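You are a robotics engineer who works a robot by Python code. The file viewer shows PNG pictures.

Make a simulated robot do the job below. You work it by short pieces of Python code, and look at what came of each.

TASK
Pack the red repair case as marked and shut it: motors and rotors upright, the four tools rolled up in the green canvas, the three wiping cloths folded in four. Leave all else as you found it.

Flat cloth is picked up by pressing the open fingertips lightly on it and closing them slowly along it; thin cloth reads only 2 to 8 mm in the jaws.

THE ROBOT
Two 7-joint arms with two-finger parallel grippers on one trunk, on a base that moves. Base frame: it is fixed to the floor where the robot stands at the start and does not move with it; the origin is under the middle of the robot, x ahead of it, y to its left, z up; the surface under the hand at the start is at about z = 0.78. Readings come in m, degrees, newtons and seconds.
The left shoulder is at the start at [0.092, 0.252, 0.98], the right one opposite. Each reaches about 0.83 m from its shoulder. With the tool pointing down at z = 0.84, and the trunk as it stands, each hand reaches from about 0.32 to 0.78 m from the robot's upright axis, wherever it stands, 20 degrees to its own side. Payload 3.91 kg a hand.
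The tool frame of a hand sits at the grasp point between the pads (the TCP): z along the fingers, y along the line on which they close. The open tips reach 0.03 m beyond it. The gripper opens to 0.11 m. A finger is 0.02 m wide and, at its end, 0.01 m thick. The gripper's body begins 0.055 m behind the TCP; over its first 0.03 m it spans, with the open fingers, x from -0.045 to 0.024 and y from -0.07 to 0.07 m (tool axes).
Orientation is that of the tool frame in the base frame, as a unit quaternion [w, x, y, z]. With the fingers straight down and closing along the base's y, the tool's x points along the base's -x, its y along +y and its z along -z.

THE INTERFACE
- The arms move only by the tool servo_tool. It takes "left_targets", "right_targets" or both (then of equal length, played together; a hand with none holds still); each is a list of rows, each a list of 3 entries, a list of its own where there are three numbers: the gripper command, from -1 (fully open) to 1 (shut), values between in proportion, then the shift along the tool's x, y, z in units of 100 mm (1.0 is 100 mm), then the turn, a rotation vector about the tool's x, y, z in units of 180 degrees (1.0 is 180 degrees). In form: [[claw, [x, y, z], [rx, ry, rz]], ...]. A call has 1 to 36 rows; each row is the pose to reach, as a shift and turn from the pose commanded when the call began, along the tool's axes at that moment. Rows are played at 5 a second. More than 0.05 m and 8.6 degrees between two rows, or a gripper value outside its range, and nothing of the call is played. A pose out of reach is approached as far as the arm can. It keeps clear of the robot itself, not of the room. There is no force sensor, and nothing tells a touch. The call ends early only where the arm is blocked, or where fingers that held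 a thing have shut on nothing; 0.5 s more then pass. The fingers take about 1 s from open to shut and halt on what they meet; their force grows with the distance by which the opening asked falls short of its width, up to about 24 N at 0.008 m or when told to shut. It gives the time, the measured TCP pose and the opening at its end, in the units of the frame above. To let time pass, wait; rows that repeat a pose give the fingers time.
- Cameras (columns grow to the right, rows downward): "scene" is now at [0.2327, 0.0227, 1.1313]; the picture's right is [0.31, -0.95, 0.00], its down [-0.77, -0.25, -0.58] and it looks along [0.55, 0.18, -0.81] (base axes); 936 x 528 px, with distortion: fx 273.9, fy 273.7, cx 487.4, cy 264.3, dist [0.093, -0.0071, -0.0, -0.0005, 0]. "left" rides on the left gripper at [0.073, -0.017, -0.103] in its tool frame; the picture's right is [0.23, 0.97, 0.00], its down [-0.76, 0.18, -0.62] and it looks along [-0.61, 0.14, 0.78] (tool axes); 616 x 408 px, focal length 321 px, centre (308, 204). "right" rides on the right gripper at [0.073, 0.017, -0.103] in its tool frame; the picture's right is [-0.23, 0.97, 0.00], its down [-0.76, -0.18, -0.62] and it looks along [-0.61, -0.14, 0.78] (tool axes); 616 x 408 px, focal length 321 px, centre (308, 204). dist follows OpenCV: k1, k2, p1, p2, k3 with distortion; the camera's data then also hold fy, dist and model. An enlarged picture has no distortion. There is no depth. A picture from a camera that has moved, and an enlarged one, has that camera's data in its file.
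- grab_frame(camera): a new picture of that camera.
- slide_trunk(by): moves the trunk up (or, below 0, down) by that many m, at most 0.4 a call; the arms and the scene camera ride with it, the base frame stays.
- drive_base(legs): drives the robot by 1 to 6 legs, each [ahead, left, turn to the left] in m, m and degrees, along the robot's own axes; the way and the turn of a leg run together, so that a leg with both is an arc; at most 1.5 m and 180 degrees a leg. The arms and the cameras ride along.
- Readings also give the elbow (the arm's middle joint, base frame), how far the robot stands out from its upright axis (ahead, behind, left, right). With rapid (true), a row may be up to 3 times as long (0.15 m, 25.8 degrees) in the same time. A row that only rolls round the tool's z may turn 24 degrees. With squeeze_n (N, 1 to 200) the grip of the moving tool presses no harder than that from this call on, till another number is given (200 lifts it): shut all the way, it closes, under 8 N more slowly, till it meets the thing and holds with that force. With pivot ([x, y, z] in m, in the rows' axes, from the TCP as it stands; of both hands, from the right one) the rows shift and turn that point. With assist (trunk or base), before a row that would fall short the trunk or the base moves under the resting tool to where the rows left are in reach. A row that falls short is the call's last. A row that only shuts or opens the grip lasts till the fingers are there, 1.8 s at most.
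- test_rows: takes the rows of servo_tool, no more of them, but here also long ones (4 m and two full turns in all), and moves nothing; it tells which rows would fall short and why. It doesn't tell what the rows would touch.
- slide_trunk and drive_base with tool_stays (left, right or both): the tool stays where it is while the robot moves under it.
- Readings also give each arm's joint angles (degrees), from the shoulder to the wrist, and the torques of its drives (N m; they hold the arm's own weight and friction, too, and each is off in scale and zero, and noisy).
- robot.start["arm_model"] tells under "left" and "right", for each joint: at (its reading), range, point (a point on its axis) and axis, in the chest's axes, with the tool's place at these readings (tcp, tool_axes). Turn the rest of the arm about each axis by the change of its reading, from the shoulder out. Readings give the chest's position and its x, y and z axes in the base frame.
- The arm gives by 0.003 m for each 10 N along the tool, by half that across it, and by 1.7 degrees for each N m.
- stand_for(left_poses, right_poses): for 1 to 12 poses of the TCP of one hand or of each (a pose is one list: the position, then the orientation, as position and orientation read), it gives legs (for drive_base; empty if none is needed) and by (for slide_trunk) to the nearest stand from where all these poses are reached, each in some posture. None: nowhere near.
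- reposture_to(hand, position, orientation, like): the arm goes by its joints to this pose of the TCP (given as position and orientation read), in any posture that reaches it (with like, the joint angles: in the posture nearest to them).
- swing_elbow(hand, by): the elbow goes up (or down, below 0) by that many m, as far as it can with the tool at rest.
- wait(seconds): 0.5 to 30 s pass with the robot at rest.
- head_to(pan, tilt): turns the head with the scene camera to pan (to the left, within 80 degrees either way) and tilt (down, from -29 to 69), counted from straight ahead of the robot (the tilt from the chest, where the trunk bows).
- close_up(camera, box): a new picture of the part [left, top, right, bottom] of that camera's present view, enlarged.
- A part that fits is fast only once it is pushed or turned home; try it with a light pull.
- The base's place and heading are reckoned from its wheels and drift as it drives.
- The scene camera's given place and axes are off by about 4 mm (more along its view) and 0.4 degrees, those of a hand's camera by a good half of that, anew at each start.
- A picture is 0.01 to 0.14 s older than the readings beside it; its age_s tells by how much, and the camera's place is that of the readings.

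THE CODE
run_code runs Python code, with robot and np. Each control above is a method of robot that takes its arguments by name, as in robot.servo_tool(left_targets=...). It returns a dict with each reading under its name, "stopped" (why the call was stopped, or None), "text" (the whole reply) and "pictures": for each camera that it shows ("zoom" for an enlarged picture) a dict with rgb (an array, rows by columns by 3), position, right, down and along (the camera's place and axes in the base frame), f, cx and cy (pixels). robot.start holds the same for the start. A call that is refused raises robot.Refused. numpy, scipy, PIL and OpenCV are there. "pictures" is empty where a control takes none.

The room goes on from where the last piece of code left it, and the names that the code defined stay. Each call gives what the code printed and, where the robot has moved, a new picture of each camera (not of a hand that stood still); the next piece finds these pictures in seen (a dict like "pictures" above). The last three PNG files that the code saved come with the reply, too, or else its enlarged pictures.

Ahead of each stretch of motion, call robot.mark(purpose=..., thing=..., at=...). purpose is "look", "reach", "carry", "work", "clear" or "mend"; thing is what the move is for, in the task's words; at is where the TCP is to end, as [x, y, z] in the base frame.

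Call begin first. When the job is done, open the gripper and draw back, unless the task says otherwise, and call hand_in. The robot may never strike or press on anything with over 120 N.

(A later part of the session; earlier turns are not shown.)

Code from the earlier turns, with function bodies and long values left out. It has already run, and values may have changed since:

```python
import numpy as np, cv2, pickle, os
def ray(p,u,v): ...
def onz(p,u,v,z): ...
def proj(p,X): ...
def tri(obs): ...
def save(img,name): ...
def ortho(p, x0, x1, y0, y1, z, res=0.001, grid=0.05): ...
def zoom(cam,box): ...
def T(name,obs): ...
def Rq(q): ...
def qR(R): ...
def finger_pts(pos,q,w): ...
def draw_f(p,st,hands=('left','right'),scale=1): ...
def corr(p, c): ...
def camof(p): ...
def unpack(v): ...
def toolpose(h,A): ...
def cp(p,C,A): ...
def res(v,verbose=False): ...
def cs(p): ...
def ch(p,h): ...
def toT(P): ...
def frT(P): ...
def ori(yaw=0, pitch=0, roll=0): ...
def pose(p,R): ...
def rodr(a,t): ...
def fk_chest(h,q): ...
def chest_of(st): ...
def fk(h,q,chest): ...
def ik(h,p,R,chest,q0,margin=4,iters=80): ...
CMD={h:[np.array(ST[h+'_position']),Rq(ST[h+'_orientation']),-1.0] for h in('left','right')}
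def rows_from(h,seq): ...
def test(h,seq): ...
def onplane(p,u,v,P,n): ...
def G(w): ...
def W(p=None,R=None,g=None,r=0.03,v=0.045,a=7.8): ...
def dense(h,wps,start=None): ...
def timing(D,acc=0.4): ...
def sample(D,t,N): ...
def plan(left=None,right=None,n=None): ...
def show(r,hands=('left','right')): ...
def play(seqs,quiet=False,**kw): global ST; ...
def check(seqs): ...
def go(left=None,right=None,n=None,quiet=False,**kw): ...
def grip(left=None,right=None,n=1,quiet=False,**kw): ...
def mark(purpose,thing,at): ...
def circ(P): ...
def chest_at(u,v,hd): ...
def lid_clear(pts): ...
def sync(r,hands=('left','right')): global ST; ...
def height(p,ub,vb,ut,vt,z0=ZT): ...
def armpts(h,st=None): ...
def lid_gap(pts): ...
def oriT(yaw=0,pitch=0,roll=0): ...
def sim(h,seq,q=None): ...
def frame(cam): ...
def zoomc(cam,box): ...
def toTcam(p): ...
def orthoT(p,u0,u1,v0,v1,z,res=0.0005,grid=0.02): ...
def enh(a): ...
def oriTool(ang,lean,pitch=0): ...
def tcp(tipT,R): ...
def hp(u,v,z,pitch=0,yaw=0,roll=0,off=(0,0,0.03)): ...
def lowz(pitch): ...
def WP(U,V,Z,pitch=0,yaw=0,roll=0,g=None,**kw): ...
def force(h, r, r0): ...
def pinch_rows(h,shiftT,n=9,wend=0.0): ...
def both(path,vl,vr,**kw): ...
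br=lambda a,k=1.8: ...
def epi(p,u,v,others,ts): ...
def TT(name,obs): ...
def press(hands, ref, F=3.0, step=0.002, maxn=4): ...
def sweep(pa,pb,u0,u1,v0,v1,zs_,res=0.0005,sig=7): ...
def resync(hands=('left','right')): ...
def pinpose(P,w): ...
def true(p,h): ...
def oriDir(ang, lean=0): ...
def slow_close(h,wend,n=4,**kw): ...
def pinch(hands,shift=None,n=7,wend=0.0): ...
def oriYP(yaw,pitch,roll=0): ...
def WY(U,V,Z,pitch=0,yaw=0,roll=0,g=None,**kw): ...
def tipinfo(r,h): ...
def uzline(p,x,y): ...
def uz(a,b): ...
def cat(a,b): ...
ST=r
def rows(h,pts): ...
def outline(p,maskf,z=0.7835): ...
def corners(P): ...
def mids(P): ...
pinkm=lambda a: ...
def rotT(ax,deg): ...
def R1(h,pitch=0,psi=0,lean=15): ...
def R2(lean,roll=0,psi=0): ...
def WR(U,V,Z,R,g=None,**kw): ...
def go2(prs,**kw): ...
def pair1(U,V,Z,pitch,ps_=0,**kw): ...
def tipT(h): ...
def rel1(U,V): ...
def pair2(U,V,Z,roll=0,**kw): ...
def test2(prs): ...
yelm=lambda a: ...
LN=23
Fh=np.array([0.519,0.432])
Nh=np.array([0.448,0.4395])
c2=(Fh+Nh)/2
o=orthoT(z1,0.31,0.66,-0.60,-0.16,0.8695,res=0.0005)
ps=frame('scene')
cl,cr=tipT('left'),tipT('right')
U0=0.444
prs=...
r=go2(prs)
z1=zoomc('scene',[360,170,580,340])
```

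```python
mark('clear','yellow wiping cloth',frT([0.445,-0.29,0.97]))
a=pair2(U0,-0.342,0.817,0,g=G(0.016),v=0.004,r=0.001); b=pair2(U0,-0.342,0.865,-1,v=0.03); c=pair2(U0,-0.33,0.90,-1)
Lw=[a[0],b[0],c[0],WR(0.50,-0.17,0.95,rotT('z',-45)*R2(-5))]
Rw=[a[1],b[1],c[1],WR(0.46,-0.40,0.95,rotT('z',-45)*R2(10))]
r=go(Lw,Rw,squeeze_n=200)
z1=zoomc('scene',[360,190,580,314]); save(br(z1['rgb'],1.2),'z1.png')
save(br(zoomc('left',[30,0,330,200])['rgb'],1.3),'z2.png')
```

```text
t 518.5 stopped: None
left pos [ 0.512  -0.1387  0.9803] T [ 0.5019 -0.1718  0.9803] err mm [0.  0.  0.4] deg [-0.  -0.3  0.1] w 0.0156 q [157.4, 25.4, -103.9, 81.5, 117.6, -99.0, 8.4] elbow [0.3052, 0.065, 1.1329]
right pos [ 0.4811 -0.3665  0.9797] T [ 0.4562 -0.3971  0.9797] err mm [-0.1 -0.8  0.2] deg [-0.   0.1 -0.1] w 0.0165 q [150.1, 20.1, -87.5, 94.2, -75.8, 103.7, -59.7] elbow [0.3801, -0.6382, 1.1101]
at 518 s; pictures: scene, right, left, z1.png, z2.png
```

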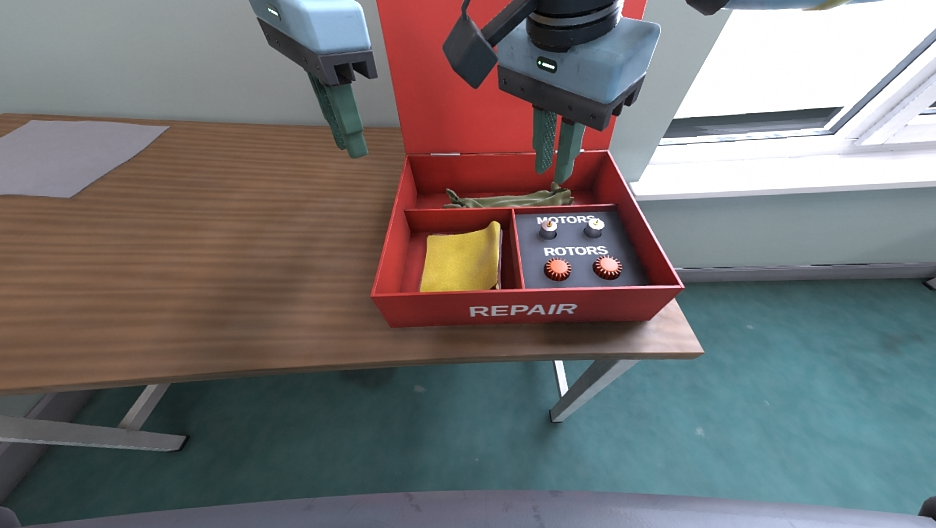

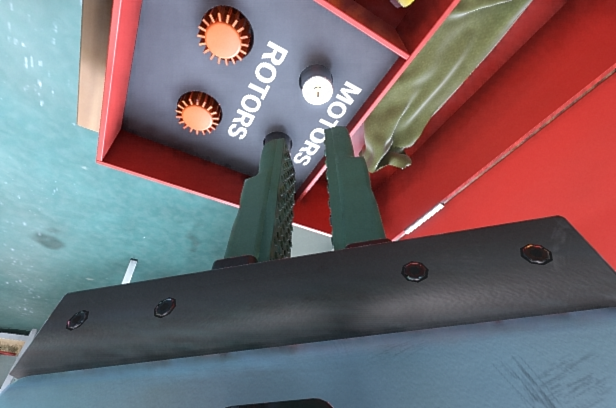

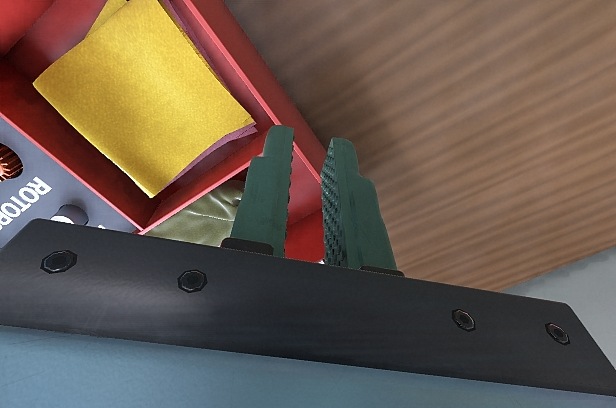

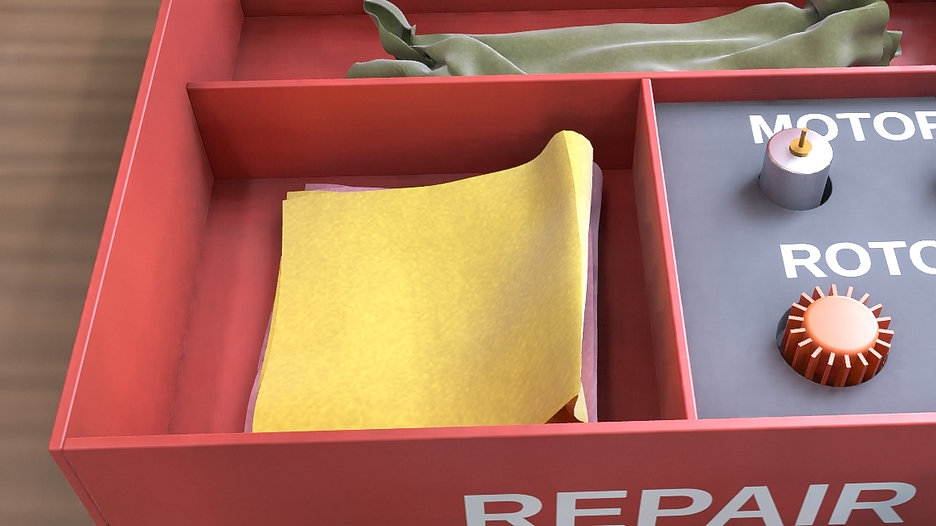

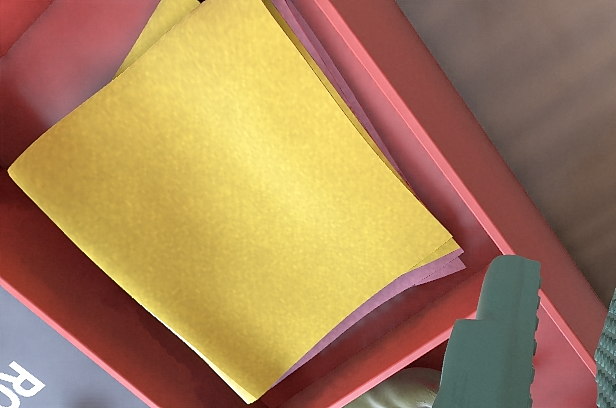

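```python
b=toT([*ST['robot x, y, heading'][:2],0]); print(b)
for bu,bv in [(0.05,0.29),(0.06,0.30),(0.07,0.31)]:
    du,dv=b[0]-bu,b[1]-bv
    Lw=[WR(0.728+du,0.60+dv,0.92,R1('left',0,0)),WR(0.728+du,0.60+dv,0.783,R1('left',0,0))]
    Rw=[WR(0.724+du,0.385+dv,0.92,R1('right',0,0)),WR(0.724+du,0.385+dv,0.786,R1('right',0,0))]
    s=plan(Lw,Rw); print(bu,bv,check(s)[:300])
    for h in s:
        o=sim(h,s[h]); print(h,np.round(o[-1][0]),round(o[-1][1],4),np.round(toT(o[-1][2][3])-[du,dv,0],3))
```

```text
[-0.0529 -0.3271  0.    ]
0.05 0.29 right hand would fall short: row 7, 8, 9, 10, 11, 12 (row 7: the arm would meet the robot's body; short by 0.016 m and 3.0 degrees; no clear posture reaches the last pose from here; it does with the base 0.1 m ahead and 0.0 to the left; it does with the tool turned by [22.0, -19.0, -5.0] degrees abo
left [132.  36. -99.  53. 111. -84. -75.] 0.0001 [0.425 0.715 1.002]
right [129. -19. -90.  14. -77.  82. -57.] 0.0045 [0.447 0.178 0.99 ]
0.06 0.3 right hand would fall short: row 8, 9, 10 (row 8: the arm would meet the robot's body; short by 0.032 m and 6.0 degrees; another posture of the arm reaches the last pose; with assist the robot looks for a place from which the rows are in reach)
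left [132.  37. -99.  58. 111. -83. -71.] 0.0001 [0.429 0.734 1.004]
right [128. -19. -82.   6. -78.  86. -65.] 0.031 [0.457 0.188 0.986]
0.07 0.31 every row is in reach
left [133.  39. -99.  63. 110. -82. -68.] 0.0001 [0.434 0.751 1.005]
right [129.  -6. -91.  40. -77.  80. -44.] 0.0001 [0.491 0.126 0.993]
at 518 s; pictures: scene
```

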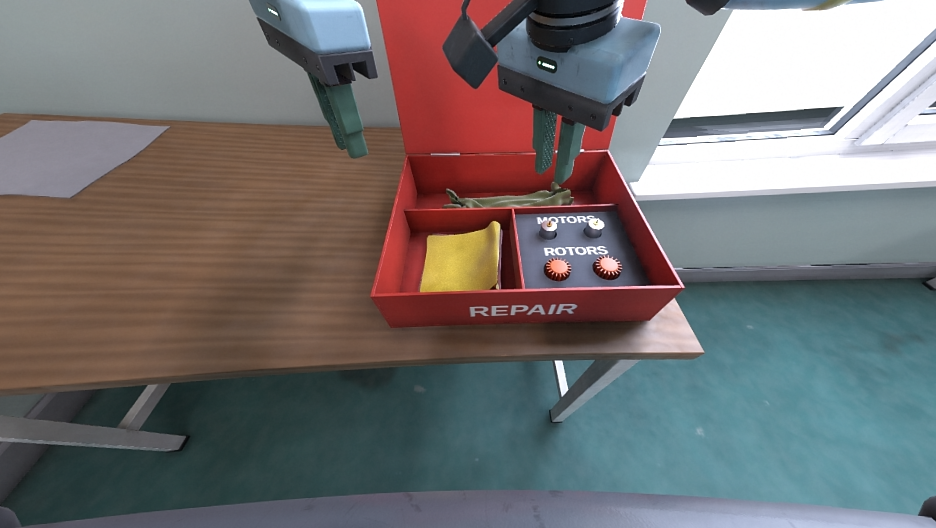

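```python
mark('reach','grey wiping cloth',frT([0.725,0.49,0.82]))
r=robot.drive_base(legs=[[0,0.42,0],[0.11,0.30,0]]); sync(r); print(r['stopped'],r['t'],r['robot x, y, heading'],toT([*r['robot x, y, heading'][:2],0]))
print(tipinfo(r,'left'),tipinfo(r,'right'))
```

```text
None 525.6 [0.0251, 0.3961, 4.5] [0.0509 0.3936 0.    ]
(0.602 0.550 0.950) p  -3 y -44 w0.0156 (0.563 0.319 0.950) p   7 y -45 w0.0165
at 526 s; pictures: scene, right, left
```

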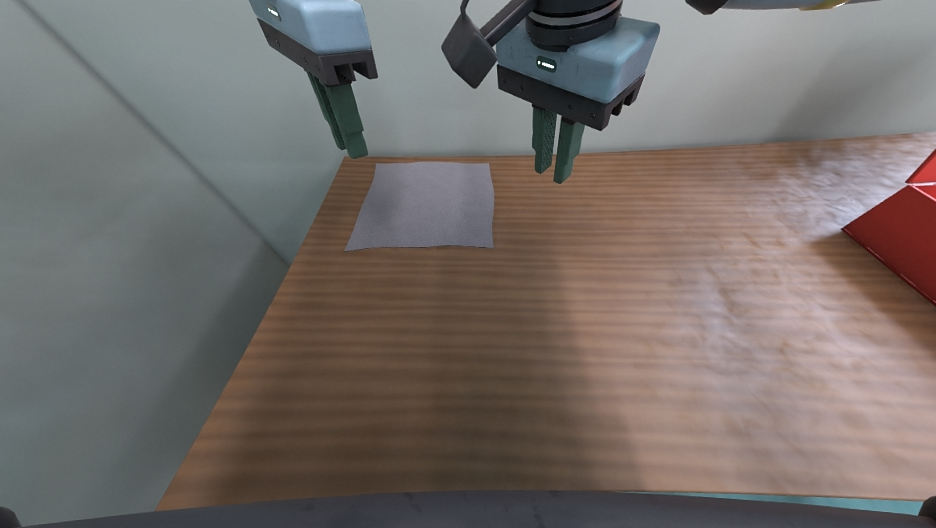

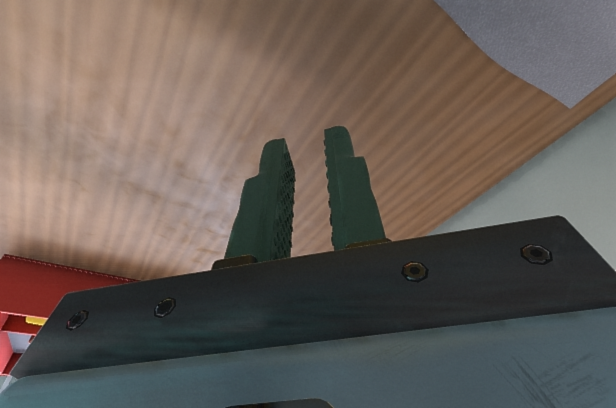

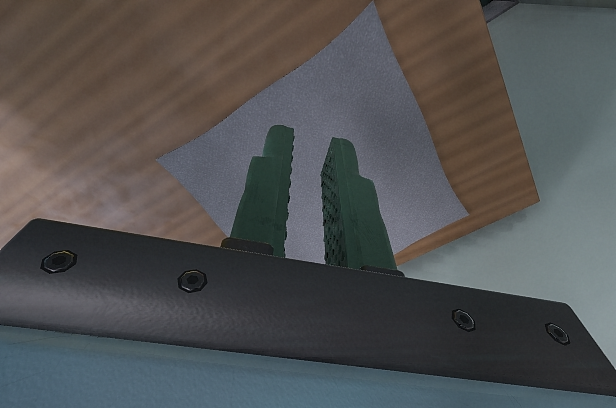

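```python
resync()
z1=zoomc('scene',[325,148,525,262]); 
o=orthoT(z1,0.56,0.87,0.33,0.65,0.7835,res=0.0004); save(br(np.array(o),1.3),'o.png')
greym=lambda a:(a[...,2]>a[...,1]+5)&(a[...,2]>a[...,0]-3)
P=outline(z1,greym); C,M=mids(P)
ang=np.degrees(np.arctan2(*(M['L']-M['R'])[::-1]))-90; print(ang)
```

```text
L len 0.2519 mid [0.7085 0.6308] dir 2.0
R len 0.2492 mid [0.7187 0.3803] dir 2.0
N len 0.2463 mid [0.594  0.5059] dir -87.3
F len 0.2462 mid [0.8454 0.5146] dir -88.0
{'NL': array([0.5826, 0.6286]), 'NR': array([0.594 , 0.3826]), 'FL': array([0.8343, 0.6374]), 'FR': array([0.843 , 0.3914])}
2.331713708297258
at 526 s; pictures: o.png
```

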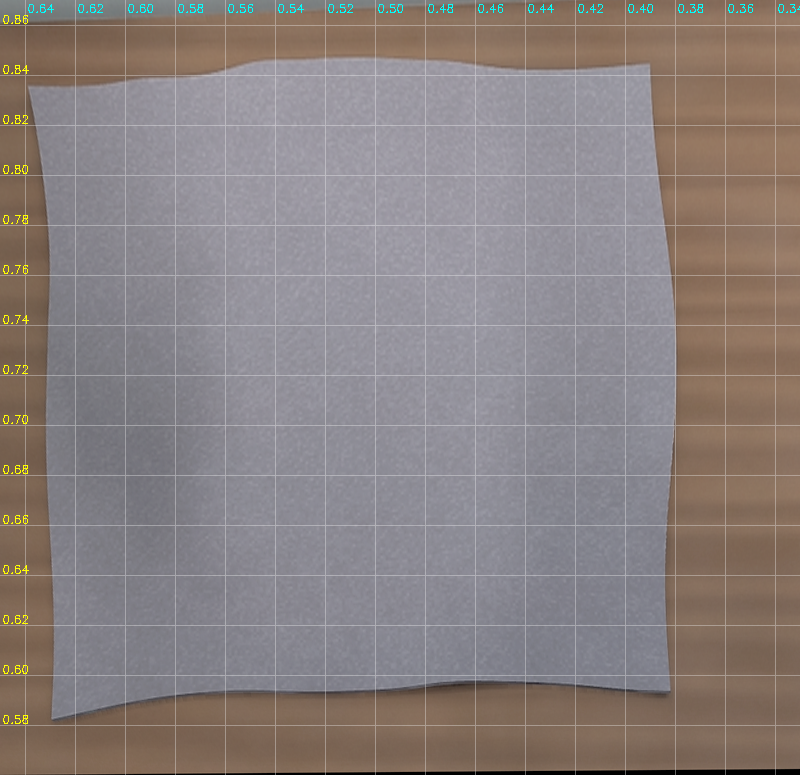

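```python
psi=2.2; A=np.array([0.715,0.610]); B=np.array([0.721,0.401])
Lw=[WR(0.70,0.603,0.86,rotT('z',12)*R1('left',2,psi,12),g=G(0.038)),WR(*A,0.812,R1('left',0,psi))]
Rw=[WR(0.70,0.39,0.86,rotT('z',12)*R1('right',2,psi,12),g=G(0.038)),WR(*B,0.815,R1('right',0,psi))]
print(check(plan(Lw+[WR(*A,0.783,R1('left',0,psi)),WR(*A,0.87,R1('left',0,psi))],Rw+[WR(*B,0.785,R1('right',0,psi)),WR(*B,0.87,R1('right',0,psi))]))[:300])
r=go(Lw,Rw)
pl=frame('left'); pr=frame('right')
o=orthoT(pl,0.57,0.86,0.52,0.68,0.7820,res=0.0004,grid=0.02); a=np.array(o)
o=orthoT(pr,0.57,0.86,0.34,0.50,0.7845,res=0.0004,grid=0.02); save(br(cat(a,np.array(o)),1.3),'a.png')
```

```text
every row is in reach
t 527.9 stopped: None
left pos [0.6726 0.6629 0.8409] T [0.7144 0.6176 0.8409] err mm [-0.3 -0.2 -0.1] deg [-0.1  0.2 -0.1] w 0.0372 q [134.5, 31.4, -96.9, 62.8, 110.0, -82.7, -58.5] elbow [0.3802, 0.822, 1.018]
right pos [0.694  0.4398 0.8443] T [0.7212 0.3936 0.8443] err mm [-0.1  0.3  0.3] deg [ 0.3  0.1 -0. ] w 0.0372 q [130.5, 2.7, -87.7, 44.3, -77.5, 84.5, -49.6] elbow [0.466, 0.189, 1.0039]
at 528 s; pictures: scene, right, left, a.png
```

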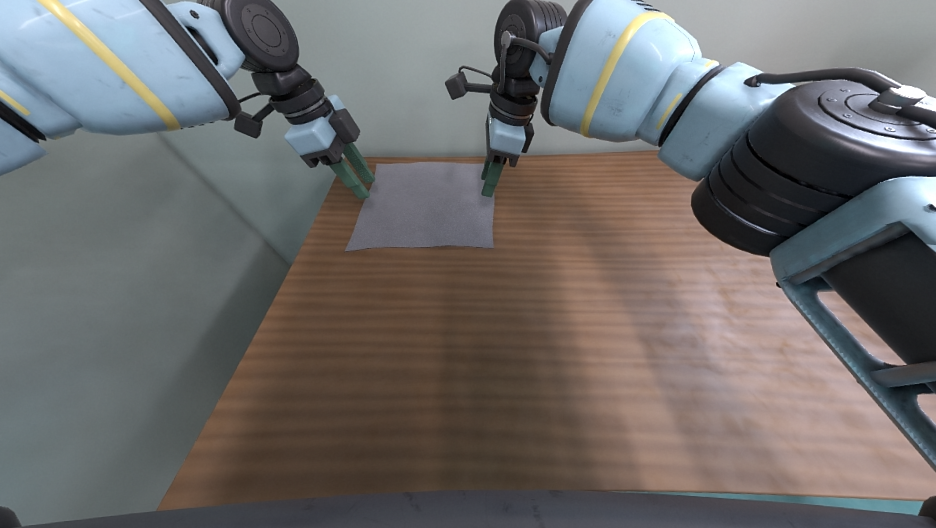

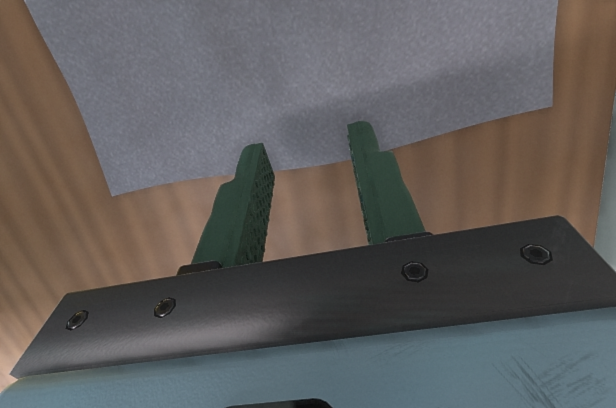

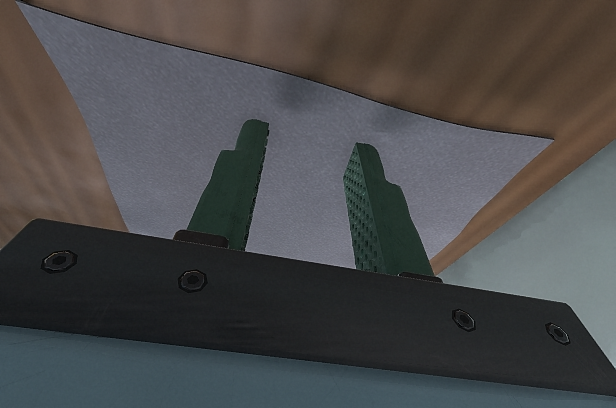

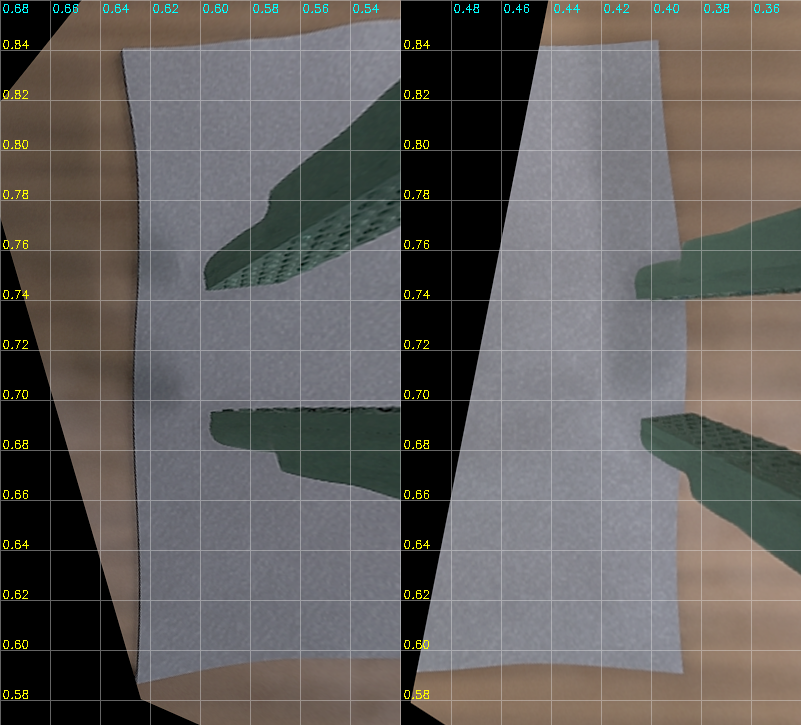

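```python
A=np.array([0.716,0.610]); B=np.array([0.7205,0.402])
r0=go([WR(*A,0.7915,R1('left',0,psi),v=0.02)],[WR(*B,0.7945,R1('right',0,psi),v=0.02)],quiet=True)
r=go([WR(*A,0.7838,R1('left',0,psi),v=0.02)],[WR(*B,0.7857,R1('right',0,psi),v=0.02)],quiet=True)
ok=True
for h in('left','right'):
    f=force(h,r,r0); e=(r[h+'_position'][2]-CMD[h][0][2])*1000; print(h,f,round(e,1)); ok&=(e>1.0)
if ok:
    mark('work','grey wiping cloth',frT([0.42,0.2,0.82]))
    r=grip(left=1,right=1,squeeze_n=7.9)
    if max(r['left_gripper_width'],r['right_gripper_width'])>0.006: r=grip(left=1,right=1,squeeze_n=12)
z1=zoomc('scene',[325,148,525,262]); save(z1['rgb'],'z1.png')
```

```text
left [-1.2  1.3 -3. ] 2.1
right [-0.6 -3.5 -4.1] 2.8
t 532.2 stopped: None
left pos [0.6732 0.6634 0.815 ] T [0.715  0.6181 0.815 ] err mm [-0.7  0.3  2.2] deg [-0.2 -0.3  0.2] w 0.0027 q [132.8, 31.7, -98.4, 63.4, 109.9, -79.4, -58.8] elbow [0.3799, 0.8241, 1.007]
right pos [0.6929 0.4413 0.8175] T [0.7202 0.3952 0.8175] err mm [-0.6  0.9  2.8] deg [ 0.2 -0.3  0.2] w 0.0029 q [128.2, 3.1, -88.5, 45.8, -78.8, 82.0, -49.4] elbow [0.4681, 0.187, 0.989]
at 532 s; pictures: scene, right, left, z1.png
```

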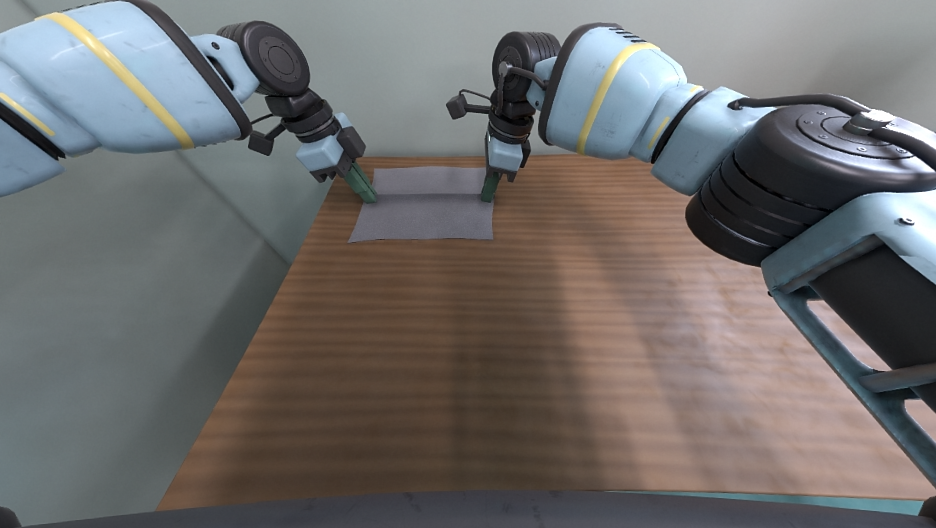

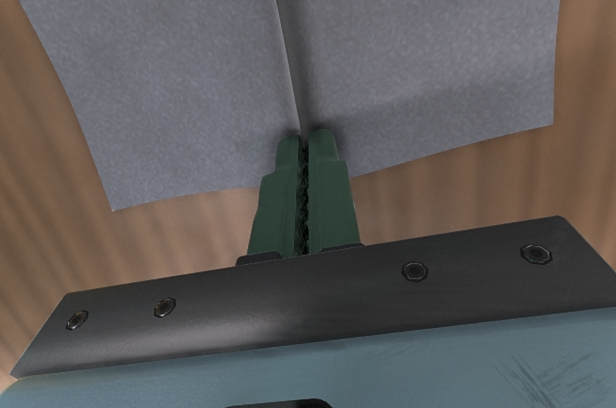

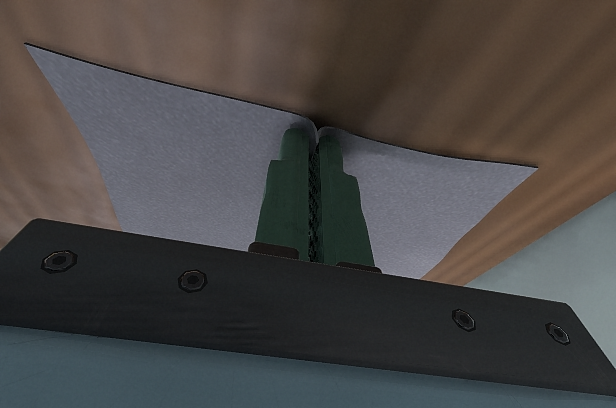

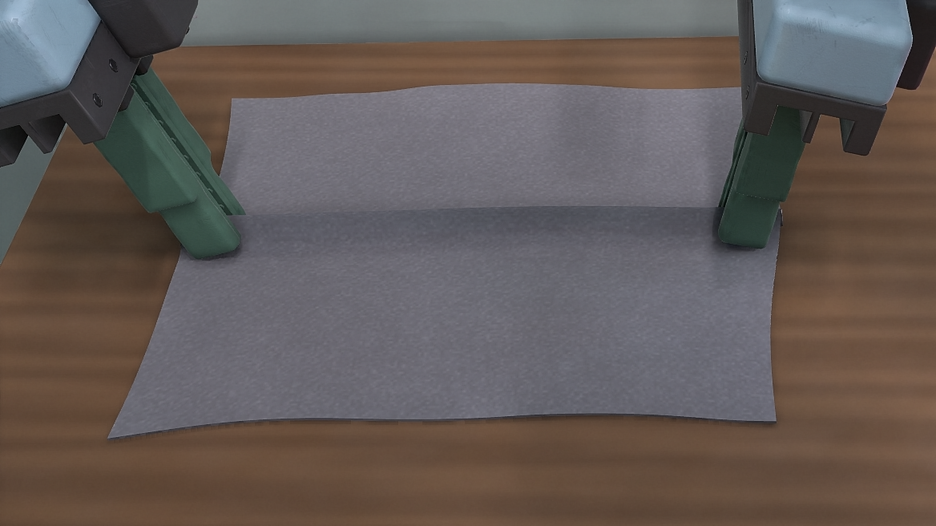

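```python
c0=(A+B)/2; hv=(A-B)/2
r=go2([pair1(c0[0],c0[1],0.86,0,psi,v=0.03),pair1(c0[0]-0.01,c0[1]-0.02,0.925,2,1,v=0.03),pair1(0.695,0.43,0.925,3,0.5,v=0.03)])
r=robot.drive_base(legs=[[-0.12,-0.27,0]]); sync(r); b=toT([*r['robot x, y, heading'][:2],0]); print(r['stopped'],r['t'],b)
print(tipinfo(r,'left'),tipinfo(r,'right'))
```

```text
t 534.2 stopped: None
left pos [0.6576 0.5866 0.9523] T [0.6945 0.5425 0.9523] err mm [0.2 0.7 0.4] deg [ 0.  0. -0.] w 0.0027 q [145.5, 25.2, -95.6, 65.4, 114.0, -87.3, -49.6] elbow [0.383, 0.789, 1.079]
right pos [0.6701 0.363  0.9536] T [0.6924 0.3185 0.9536] err mm [-0.4  0.3 -0.3] deg [-0.1 -0.1  0.2] w 0.0029 q [140.8, 18.3, -85.9, 63.9, -73.8, 90.2, -42.2] elbow [0.456, 0.098, 1.0608]
None 537.4 [-0.0646  0.1202  0.    ]
(0.583 0.267 0.923) p   3 y -89 w0.0027 (0.582 0.059 0.924) p   3 y -89 w0.0029
at 538 s; pictures: scene, right, left
```

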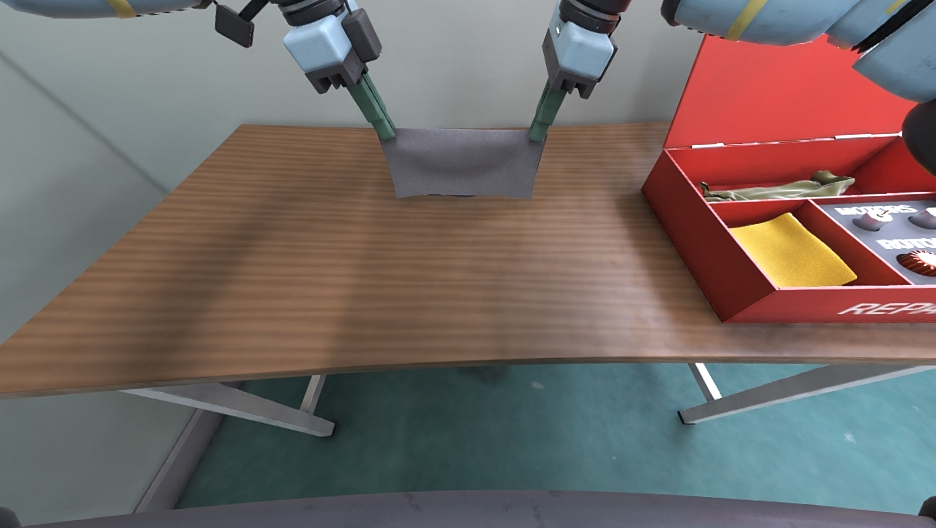

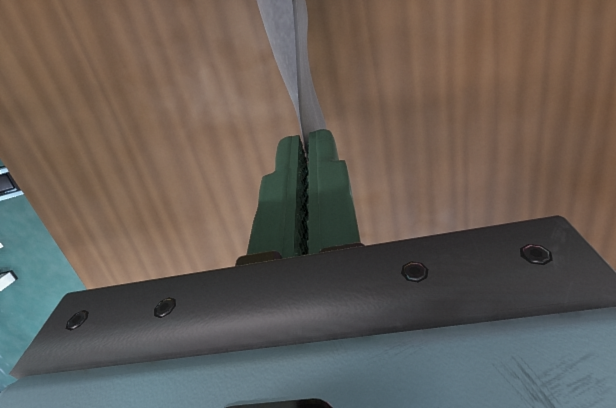

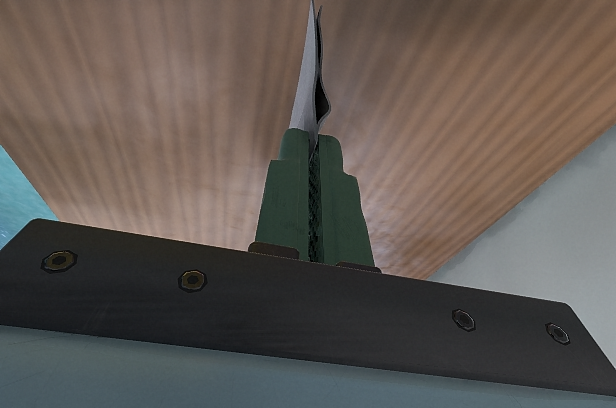

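```python
resync(); cl,cr=tipT('left'),tipT('right')
hv=hv*(np.linalg.norm((cl-cr)[:2])-0.0003)/(2*np.linalg.norm(hv)); V=0.163
r=go2([pair1(0.566,V,0.897,10,0.5,v=0.025),pair1(0.52,V,0.853,28,0.5,v=0.025),pair1(0.47,V,0.82,39,0.5,v=0.025),pair1(0.447,V,0.806,43,0.5,v=0.02)])
a=pair1(0.439,V,0.804,43,0.5,g=G(0.02),v=0.004,r=0.001)
Lw=[a[0],WR(0.419,V+hv[1]+0.022,0.824,R1('left',38,0),g=G(0.03))]; Rw=[a[1],WR(0.419,V-hv[1]-0.022,0.826,R1('right',38,0),g=G(0.03))]
mark('clear','grey wiping cloth',frT([0.46,V,0.88]))
r=go(Lw+[WR(0.47,V+0.125,0.855,rotT('z',-50)*R2(4))],Rw+[WR(0.42,V-0.125,0.85,rotT('z',-40)*R2(22))],squeeze_n=200)
z1=zoomc('scene',[360,185,580,309]); save(z1['rgb'],'z1.png')
o=orthoT(z1,0.40,0.60,V-0.155,V+0.155,0.785,res=0.0003,grid=0.01); save(np.array(o),'o.png')
```

```text
t 540.3 stopped: None
left pos [0.4093 0.3009 0.825 ] T [0.4281 0.2736 0.825 ] err mm [ 0.1 -0.9 -0.2] deg [ 0.1 -0.1  0.2] w 0.0027 q [138.1, 51.5, -107.2, 138.6, 43.4, -64.4, 4.6] elbow [0.205, 0.634, 1.017]
right pos [0.4219 0.0784 0.8271] T [0.4261 0.0507 0.8271] err mm [-0.3 -0.5 -0.1] deg [-0.2 -0.1 -0.1] w 0.0029 q [132.3, 37.3, -99.8, 135.4, -137.0, 75.7, 11.7] elbow [0.3389, -0.283, 1.0031]
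t 543.4 stopped: None
left pos [0.4492 0.319  0.8852] T [0.4691 0.289  0.8852] err mm [ 0.4 -0.6  0.3] deg [ 0.2 -0.1  0.2] w 0.0296 q [147.3, 37.1, -100.9, 101.5, 105.2, -84.7, 11.7] elbow [0.2509, 0.5721, 1.0741]
right pos [0.4074 0.0713 0.8772] T [0.4112 0.0446 0.8772] err mm [-0.2 -0.7 -0.6] deg [ 0.1 -0.   0.1] w 0.0298 q [149.0, 20.6, -100.0, 114.3, -88.1, 94.7, -47.8] elbow [0.3489, -0.1931, 1.0972]
at 543 s; pictures: scene, right, left, z1.png, o.png
```

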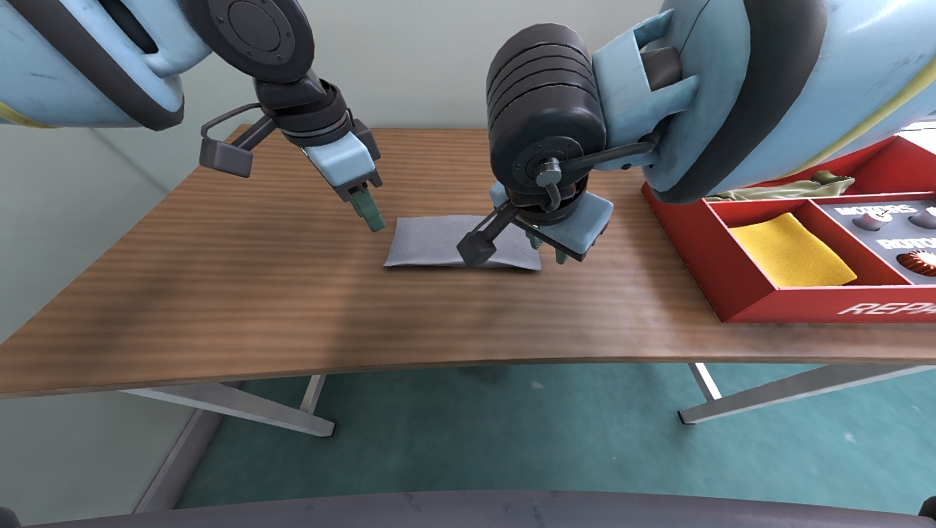

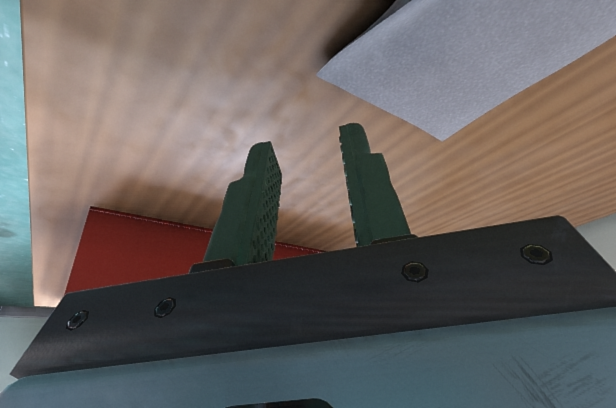

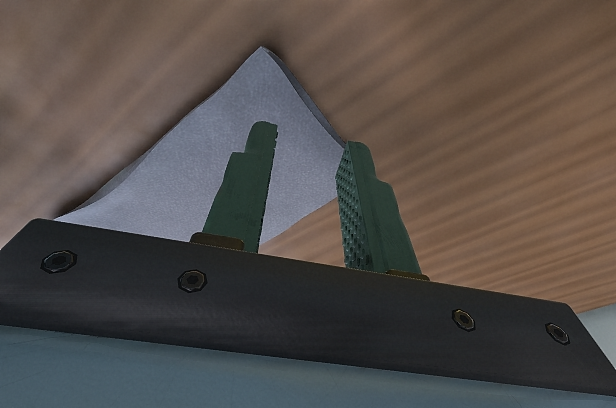

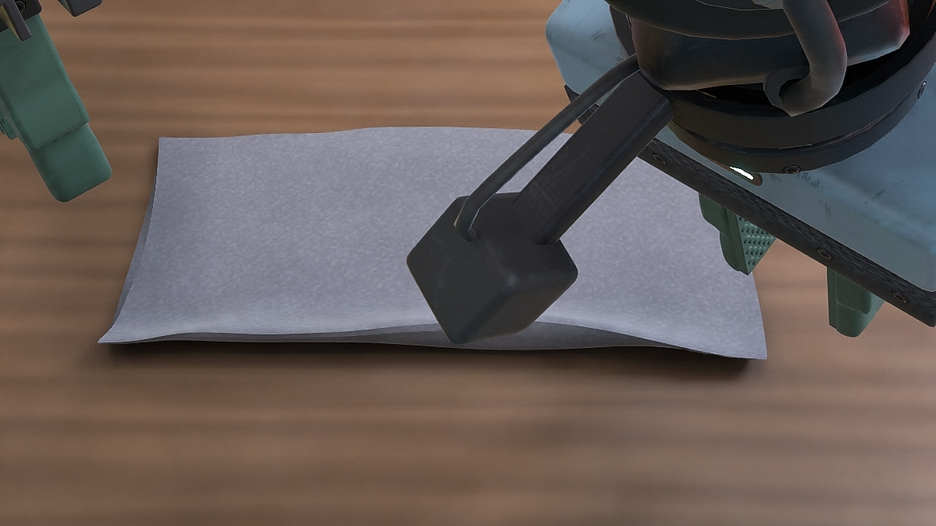

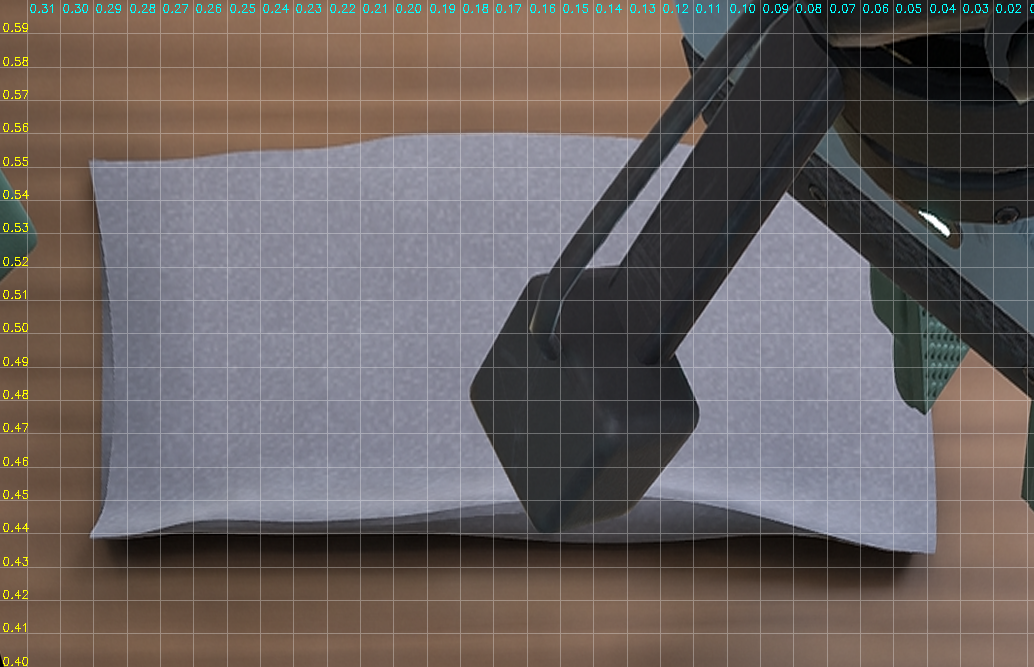

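```python
mark('reach','grey wiping cloth',frT([0.485,0.164,0.815]))
Fh=np.array([0.522,0.159]); Nh=np.array([0.447,0.1665])
r0=go([WR(0.53,0.193,0.836,rotT('z',-12)*R2(-19),g=G(0.041)),WR(Fh[0]+0.007,Fh[1],0.812,R2(-LN)),WR(Fh[0]+0.003,Fh[1],0.797,R2(-LN),v=0.02)],
      [WR(0.445,0.133,0.838,rotT('z',-10)*R2(23),g=G(0.041)),WR(Nh[0]+0.016,Nh[1],0.816,R2(LN)),WR(Nh[0]+0.014,Nh[1],0.796,R2(LN),v=0.02)])
pl=frame('left'); pr=frame('right')
o=orthoT(pl,0.41,0.59,0.02,0.31,0.7825,res=0.0004,grid=0.02); a=np.array(o)
o=orthoT(pr,0.41,0.59,0.02,0.31,0.7855,res=0.0004,grid=0.02); save(cat(a,np.array(o)),'a.png')
```

```text
t 545.7 stopped: None
left pos [0.5247 0.1931 0.8242] T [0.5362 0.1585 0.8242] err mm [-0.5 -0.6 -0.4] deg [0.2 0.1 0.1] w 0.0405 q [133.6, -3.5, -104.8, 38.1, 120.9, -104.0, 40.5] elbow [0.332, 0.3521, 1.012]
right pos [0.4375 0.1952 0.8235] T [0.4493 0.1662 0.8235] err mm [ 0.  -0.3 -0.1] deg [-0.2  0.1  0.1] w 0.0397 q [140.9, 6.9, -101.3, 101.1, -101.1, 80.2, -83.1] elbow [0.3681, -0.113, 1.0561]
at 546 s; pictures: scene, right, left, a.png
```

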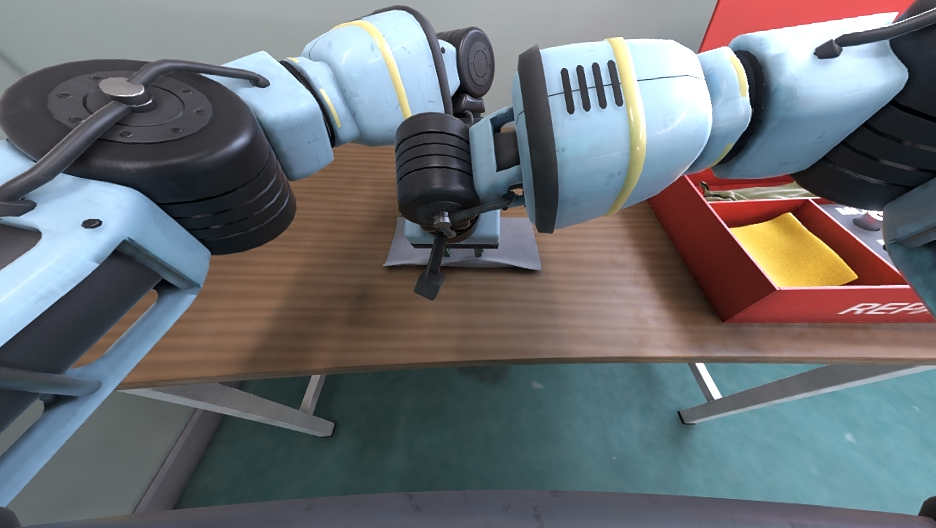

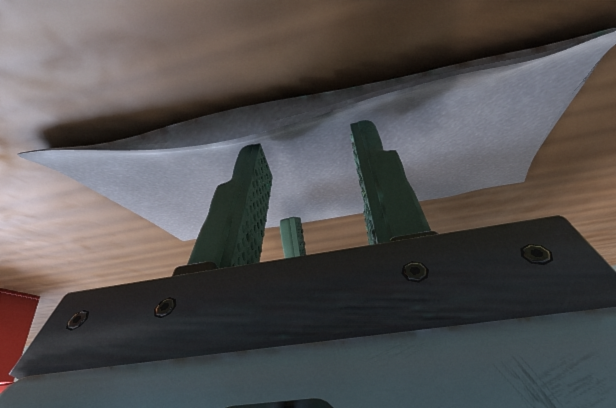

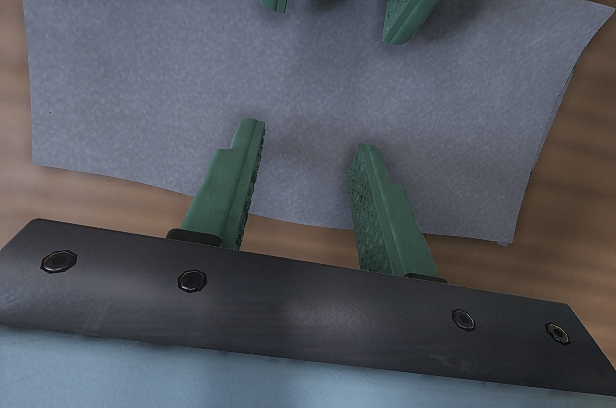

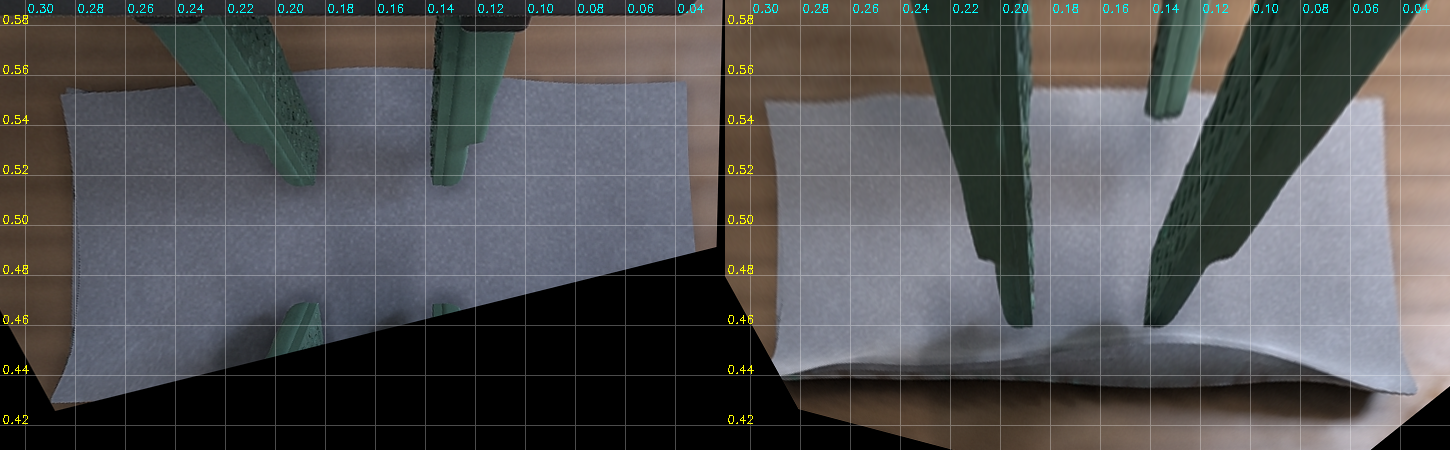

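```python
Fh=np.array([0.522,0.160]); Nh=np.array([0.444,0.1665])
mk=lambda w:(w['p'],w['R'],G(0.041))
s={'left':[mk(WR(Fh[0]+0.001,Fh[1],0.789,R2(-LN)))]+[mk(WR(*Fh,0.7855,R2(-LN)))]*3,
   'right':[mk(WR(u,Nh[1],z,R2(LN))) for u,z in [(0.459,0.794),(0.454,0.7925),(0.447,0.791),(0.444,0.7872)]]}
r=play(s,quiet=True)
for h in('left','right'): print(h,force(h,r,r0),round((r[h+'_position'][2]-CMD[h][0][2])*1000,1))
pa=frame('left'); pb=frame('right')
mark('work','grey wiping cloth',frT([0.48,0.164,0.99]))
r=grip(left=1,right=1,squeeze_n=7.9)
if max(r['left_gripper_width'],r['right_gripper_width'])>0.008: r=grip(left=1,right=1,squeeze_n=12)
pl=frame('left'); save(cat(pa['rgb'],pb['rgb']),'a.png')
```

```text
left [ 0.5 -0.  -2.7] 1.5
right [ 1.6  2.2 -4.9] 0.9
t 549.7 stopped: None
left pos [0.5219 0.1941 0.8148] T [0.5334 0.1596 0.8148] err mm [-0.2 -0.4  1.7] deg [-0.2 -0.   0. ] w 0.0046 q [133.7, -2.5, -106.9, 40.6, 122.6, -101.8, 40.8] elbow [0.332, 0.3579, 1.011]
right pos [0.42   0.1934 0.8162] T [0.4317 0.1656 0.8162] err mm [-0.5 -0.9  1.4] deg [ 0.2 -0.2 -0.2] w 0.0021 q [141.5, 6.9, -102.5, 104.7, -101.8, 79.6, -78.9] elbow [0.3671, -0.112, 1.058]
at 550 s; pictures: scene, right, left, a.png
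```

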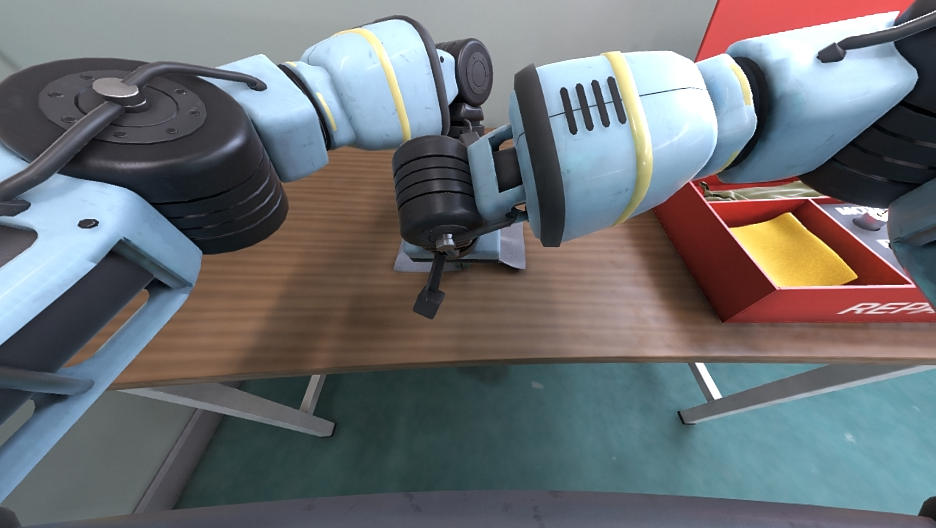

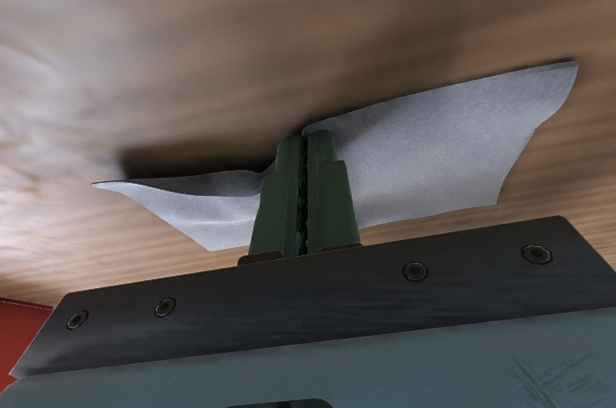

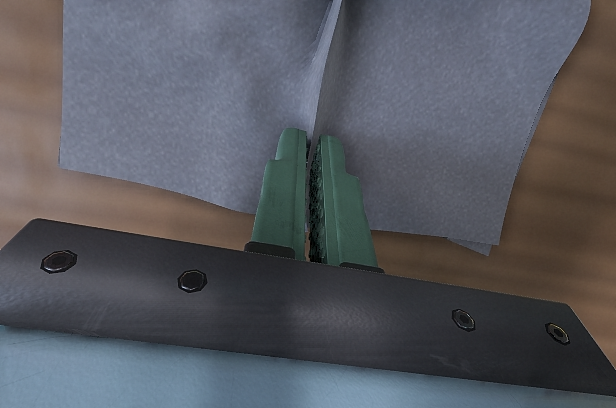

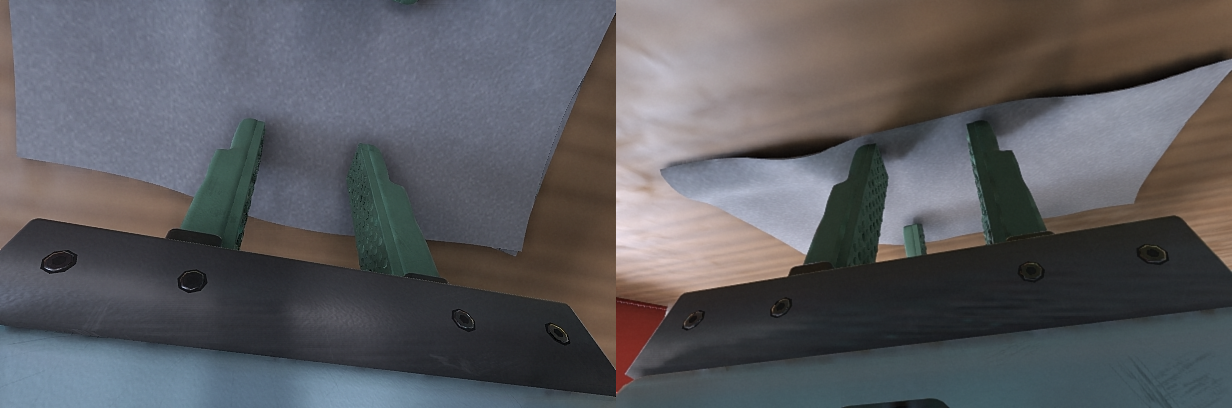

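```python
a=zoomc('right',[220,90,390,202]); b=zoomc('left',[230,0,420,126]); save(br(cat(a['rgb'],b['rgb']),1.8),'a.png')
z1=zoomc('scene',[420,235,510,286]); save(br(z1['rgb'],1.6),'z1.png')
```

```text
at 550 s; pictures: a.png, z1.png
```

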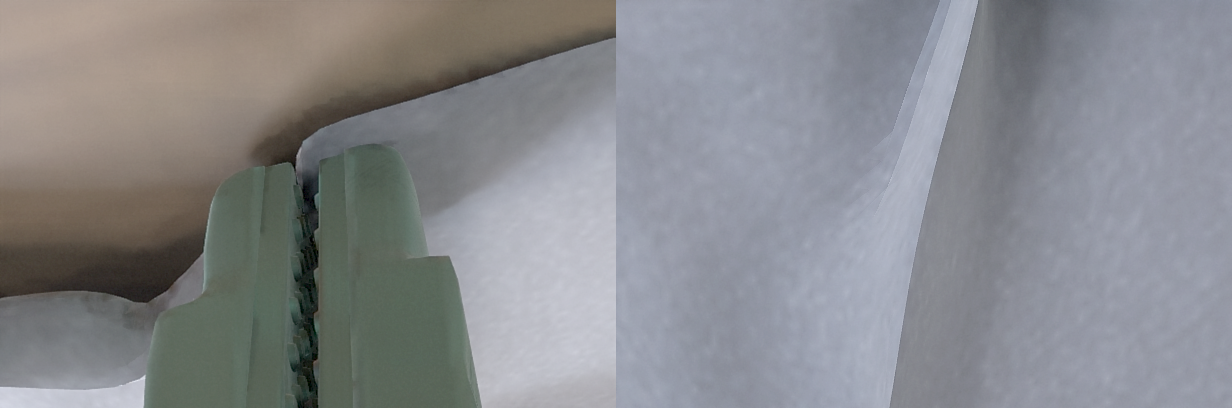

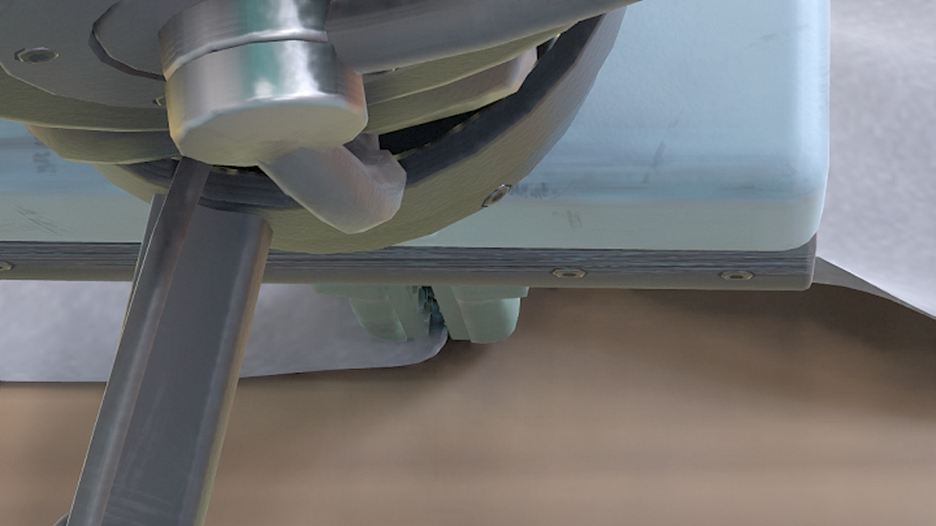

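```python
c2=(Fh+Nh)/2; h2=(Fh-Nh)/2
r=go2([pair2(*c2,0.86,v=0.025),pair2(c2[0]-0.01,c2[1]+0.005,0.925,v=0.03)],squeeze_n=12)
z1=zoomc('scene',[330,130,580,330]); save(br(z1['rgb'],1.3),'z1.png')
```

```text
t 552.0 stopped: None
left pos [0.5117 0.1986 0.9507] T [0.5236 0.1648 0.9507] err mm [-0.1 -0.2  0.3] deg [-0.1 -0.  -0.1] w 0.0047 q [144.9, -3.4, -102.0, 36.3, 126.5, -114.7, 42.1] elbow [0.3189, 0.351, 1.0771]
right pos [0.4103 0.1978 0.9524] T [0.4223 0.1706 0.9524] err mm [ 0.1 -0.9 -0.2] deg [-0.1 -0.1 -0. ] w 0.0021 q [152.1, 7.2, -90.6, 99.6, -87.9, 89.7, -86.6] elbow [0.345, -0.116, 1.1232]
at 552 s; pictures: scene, right, left, z1.png
```

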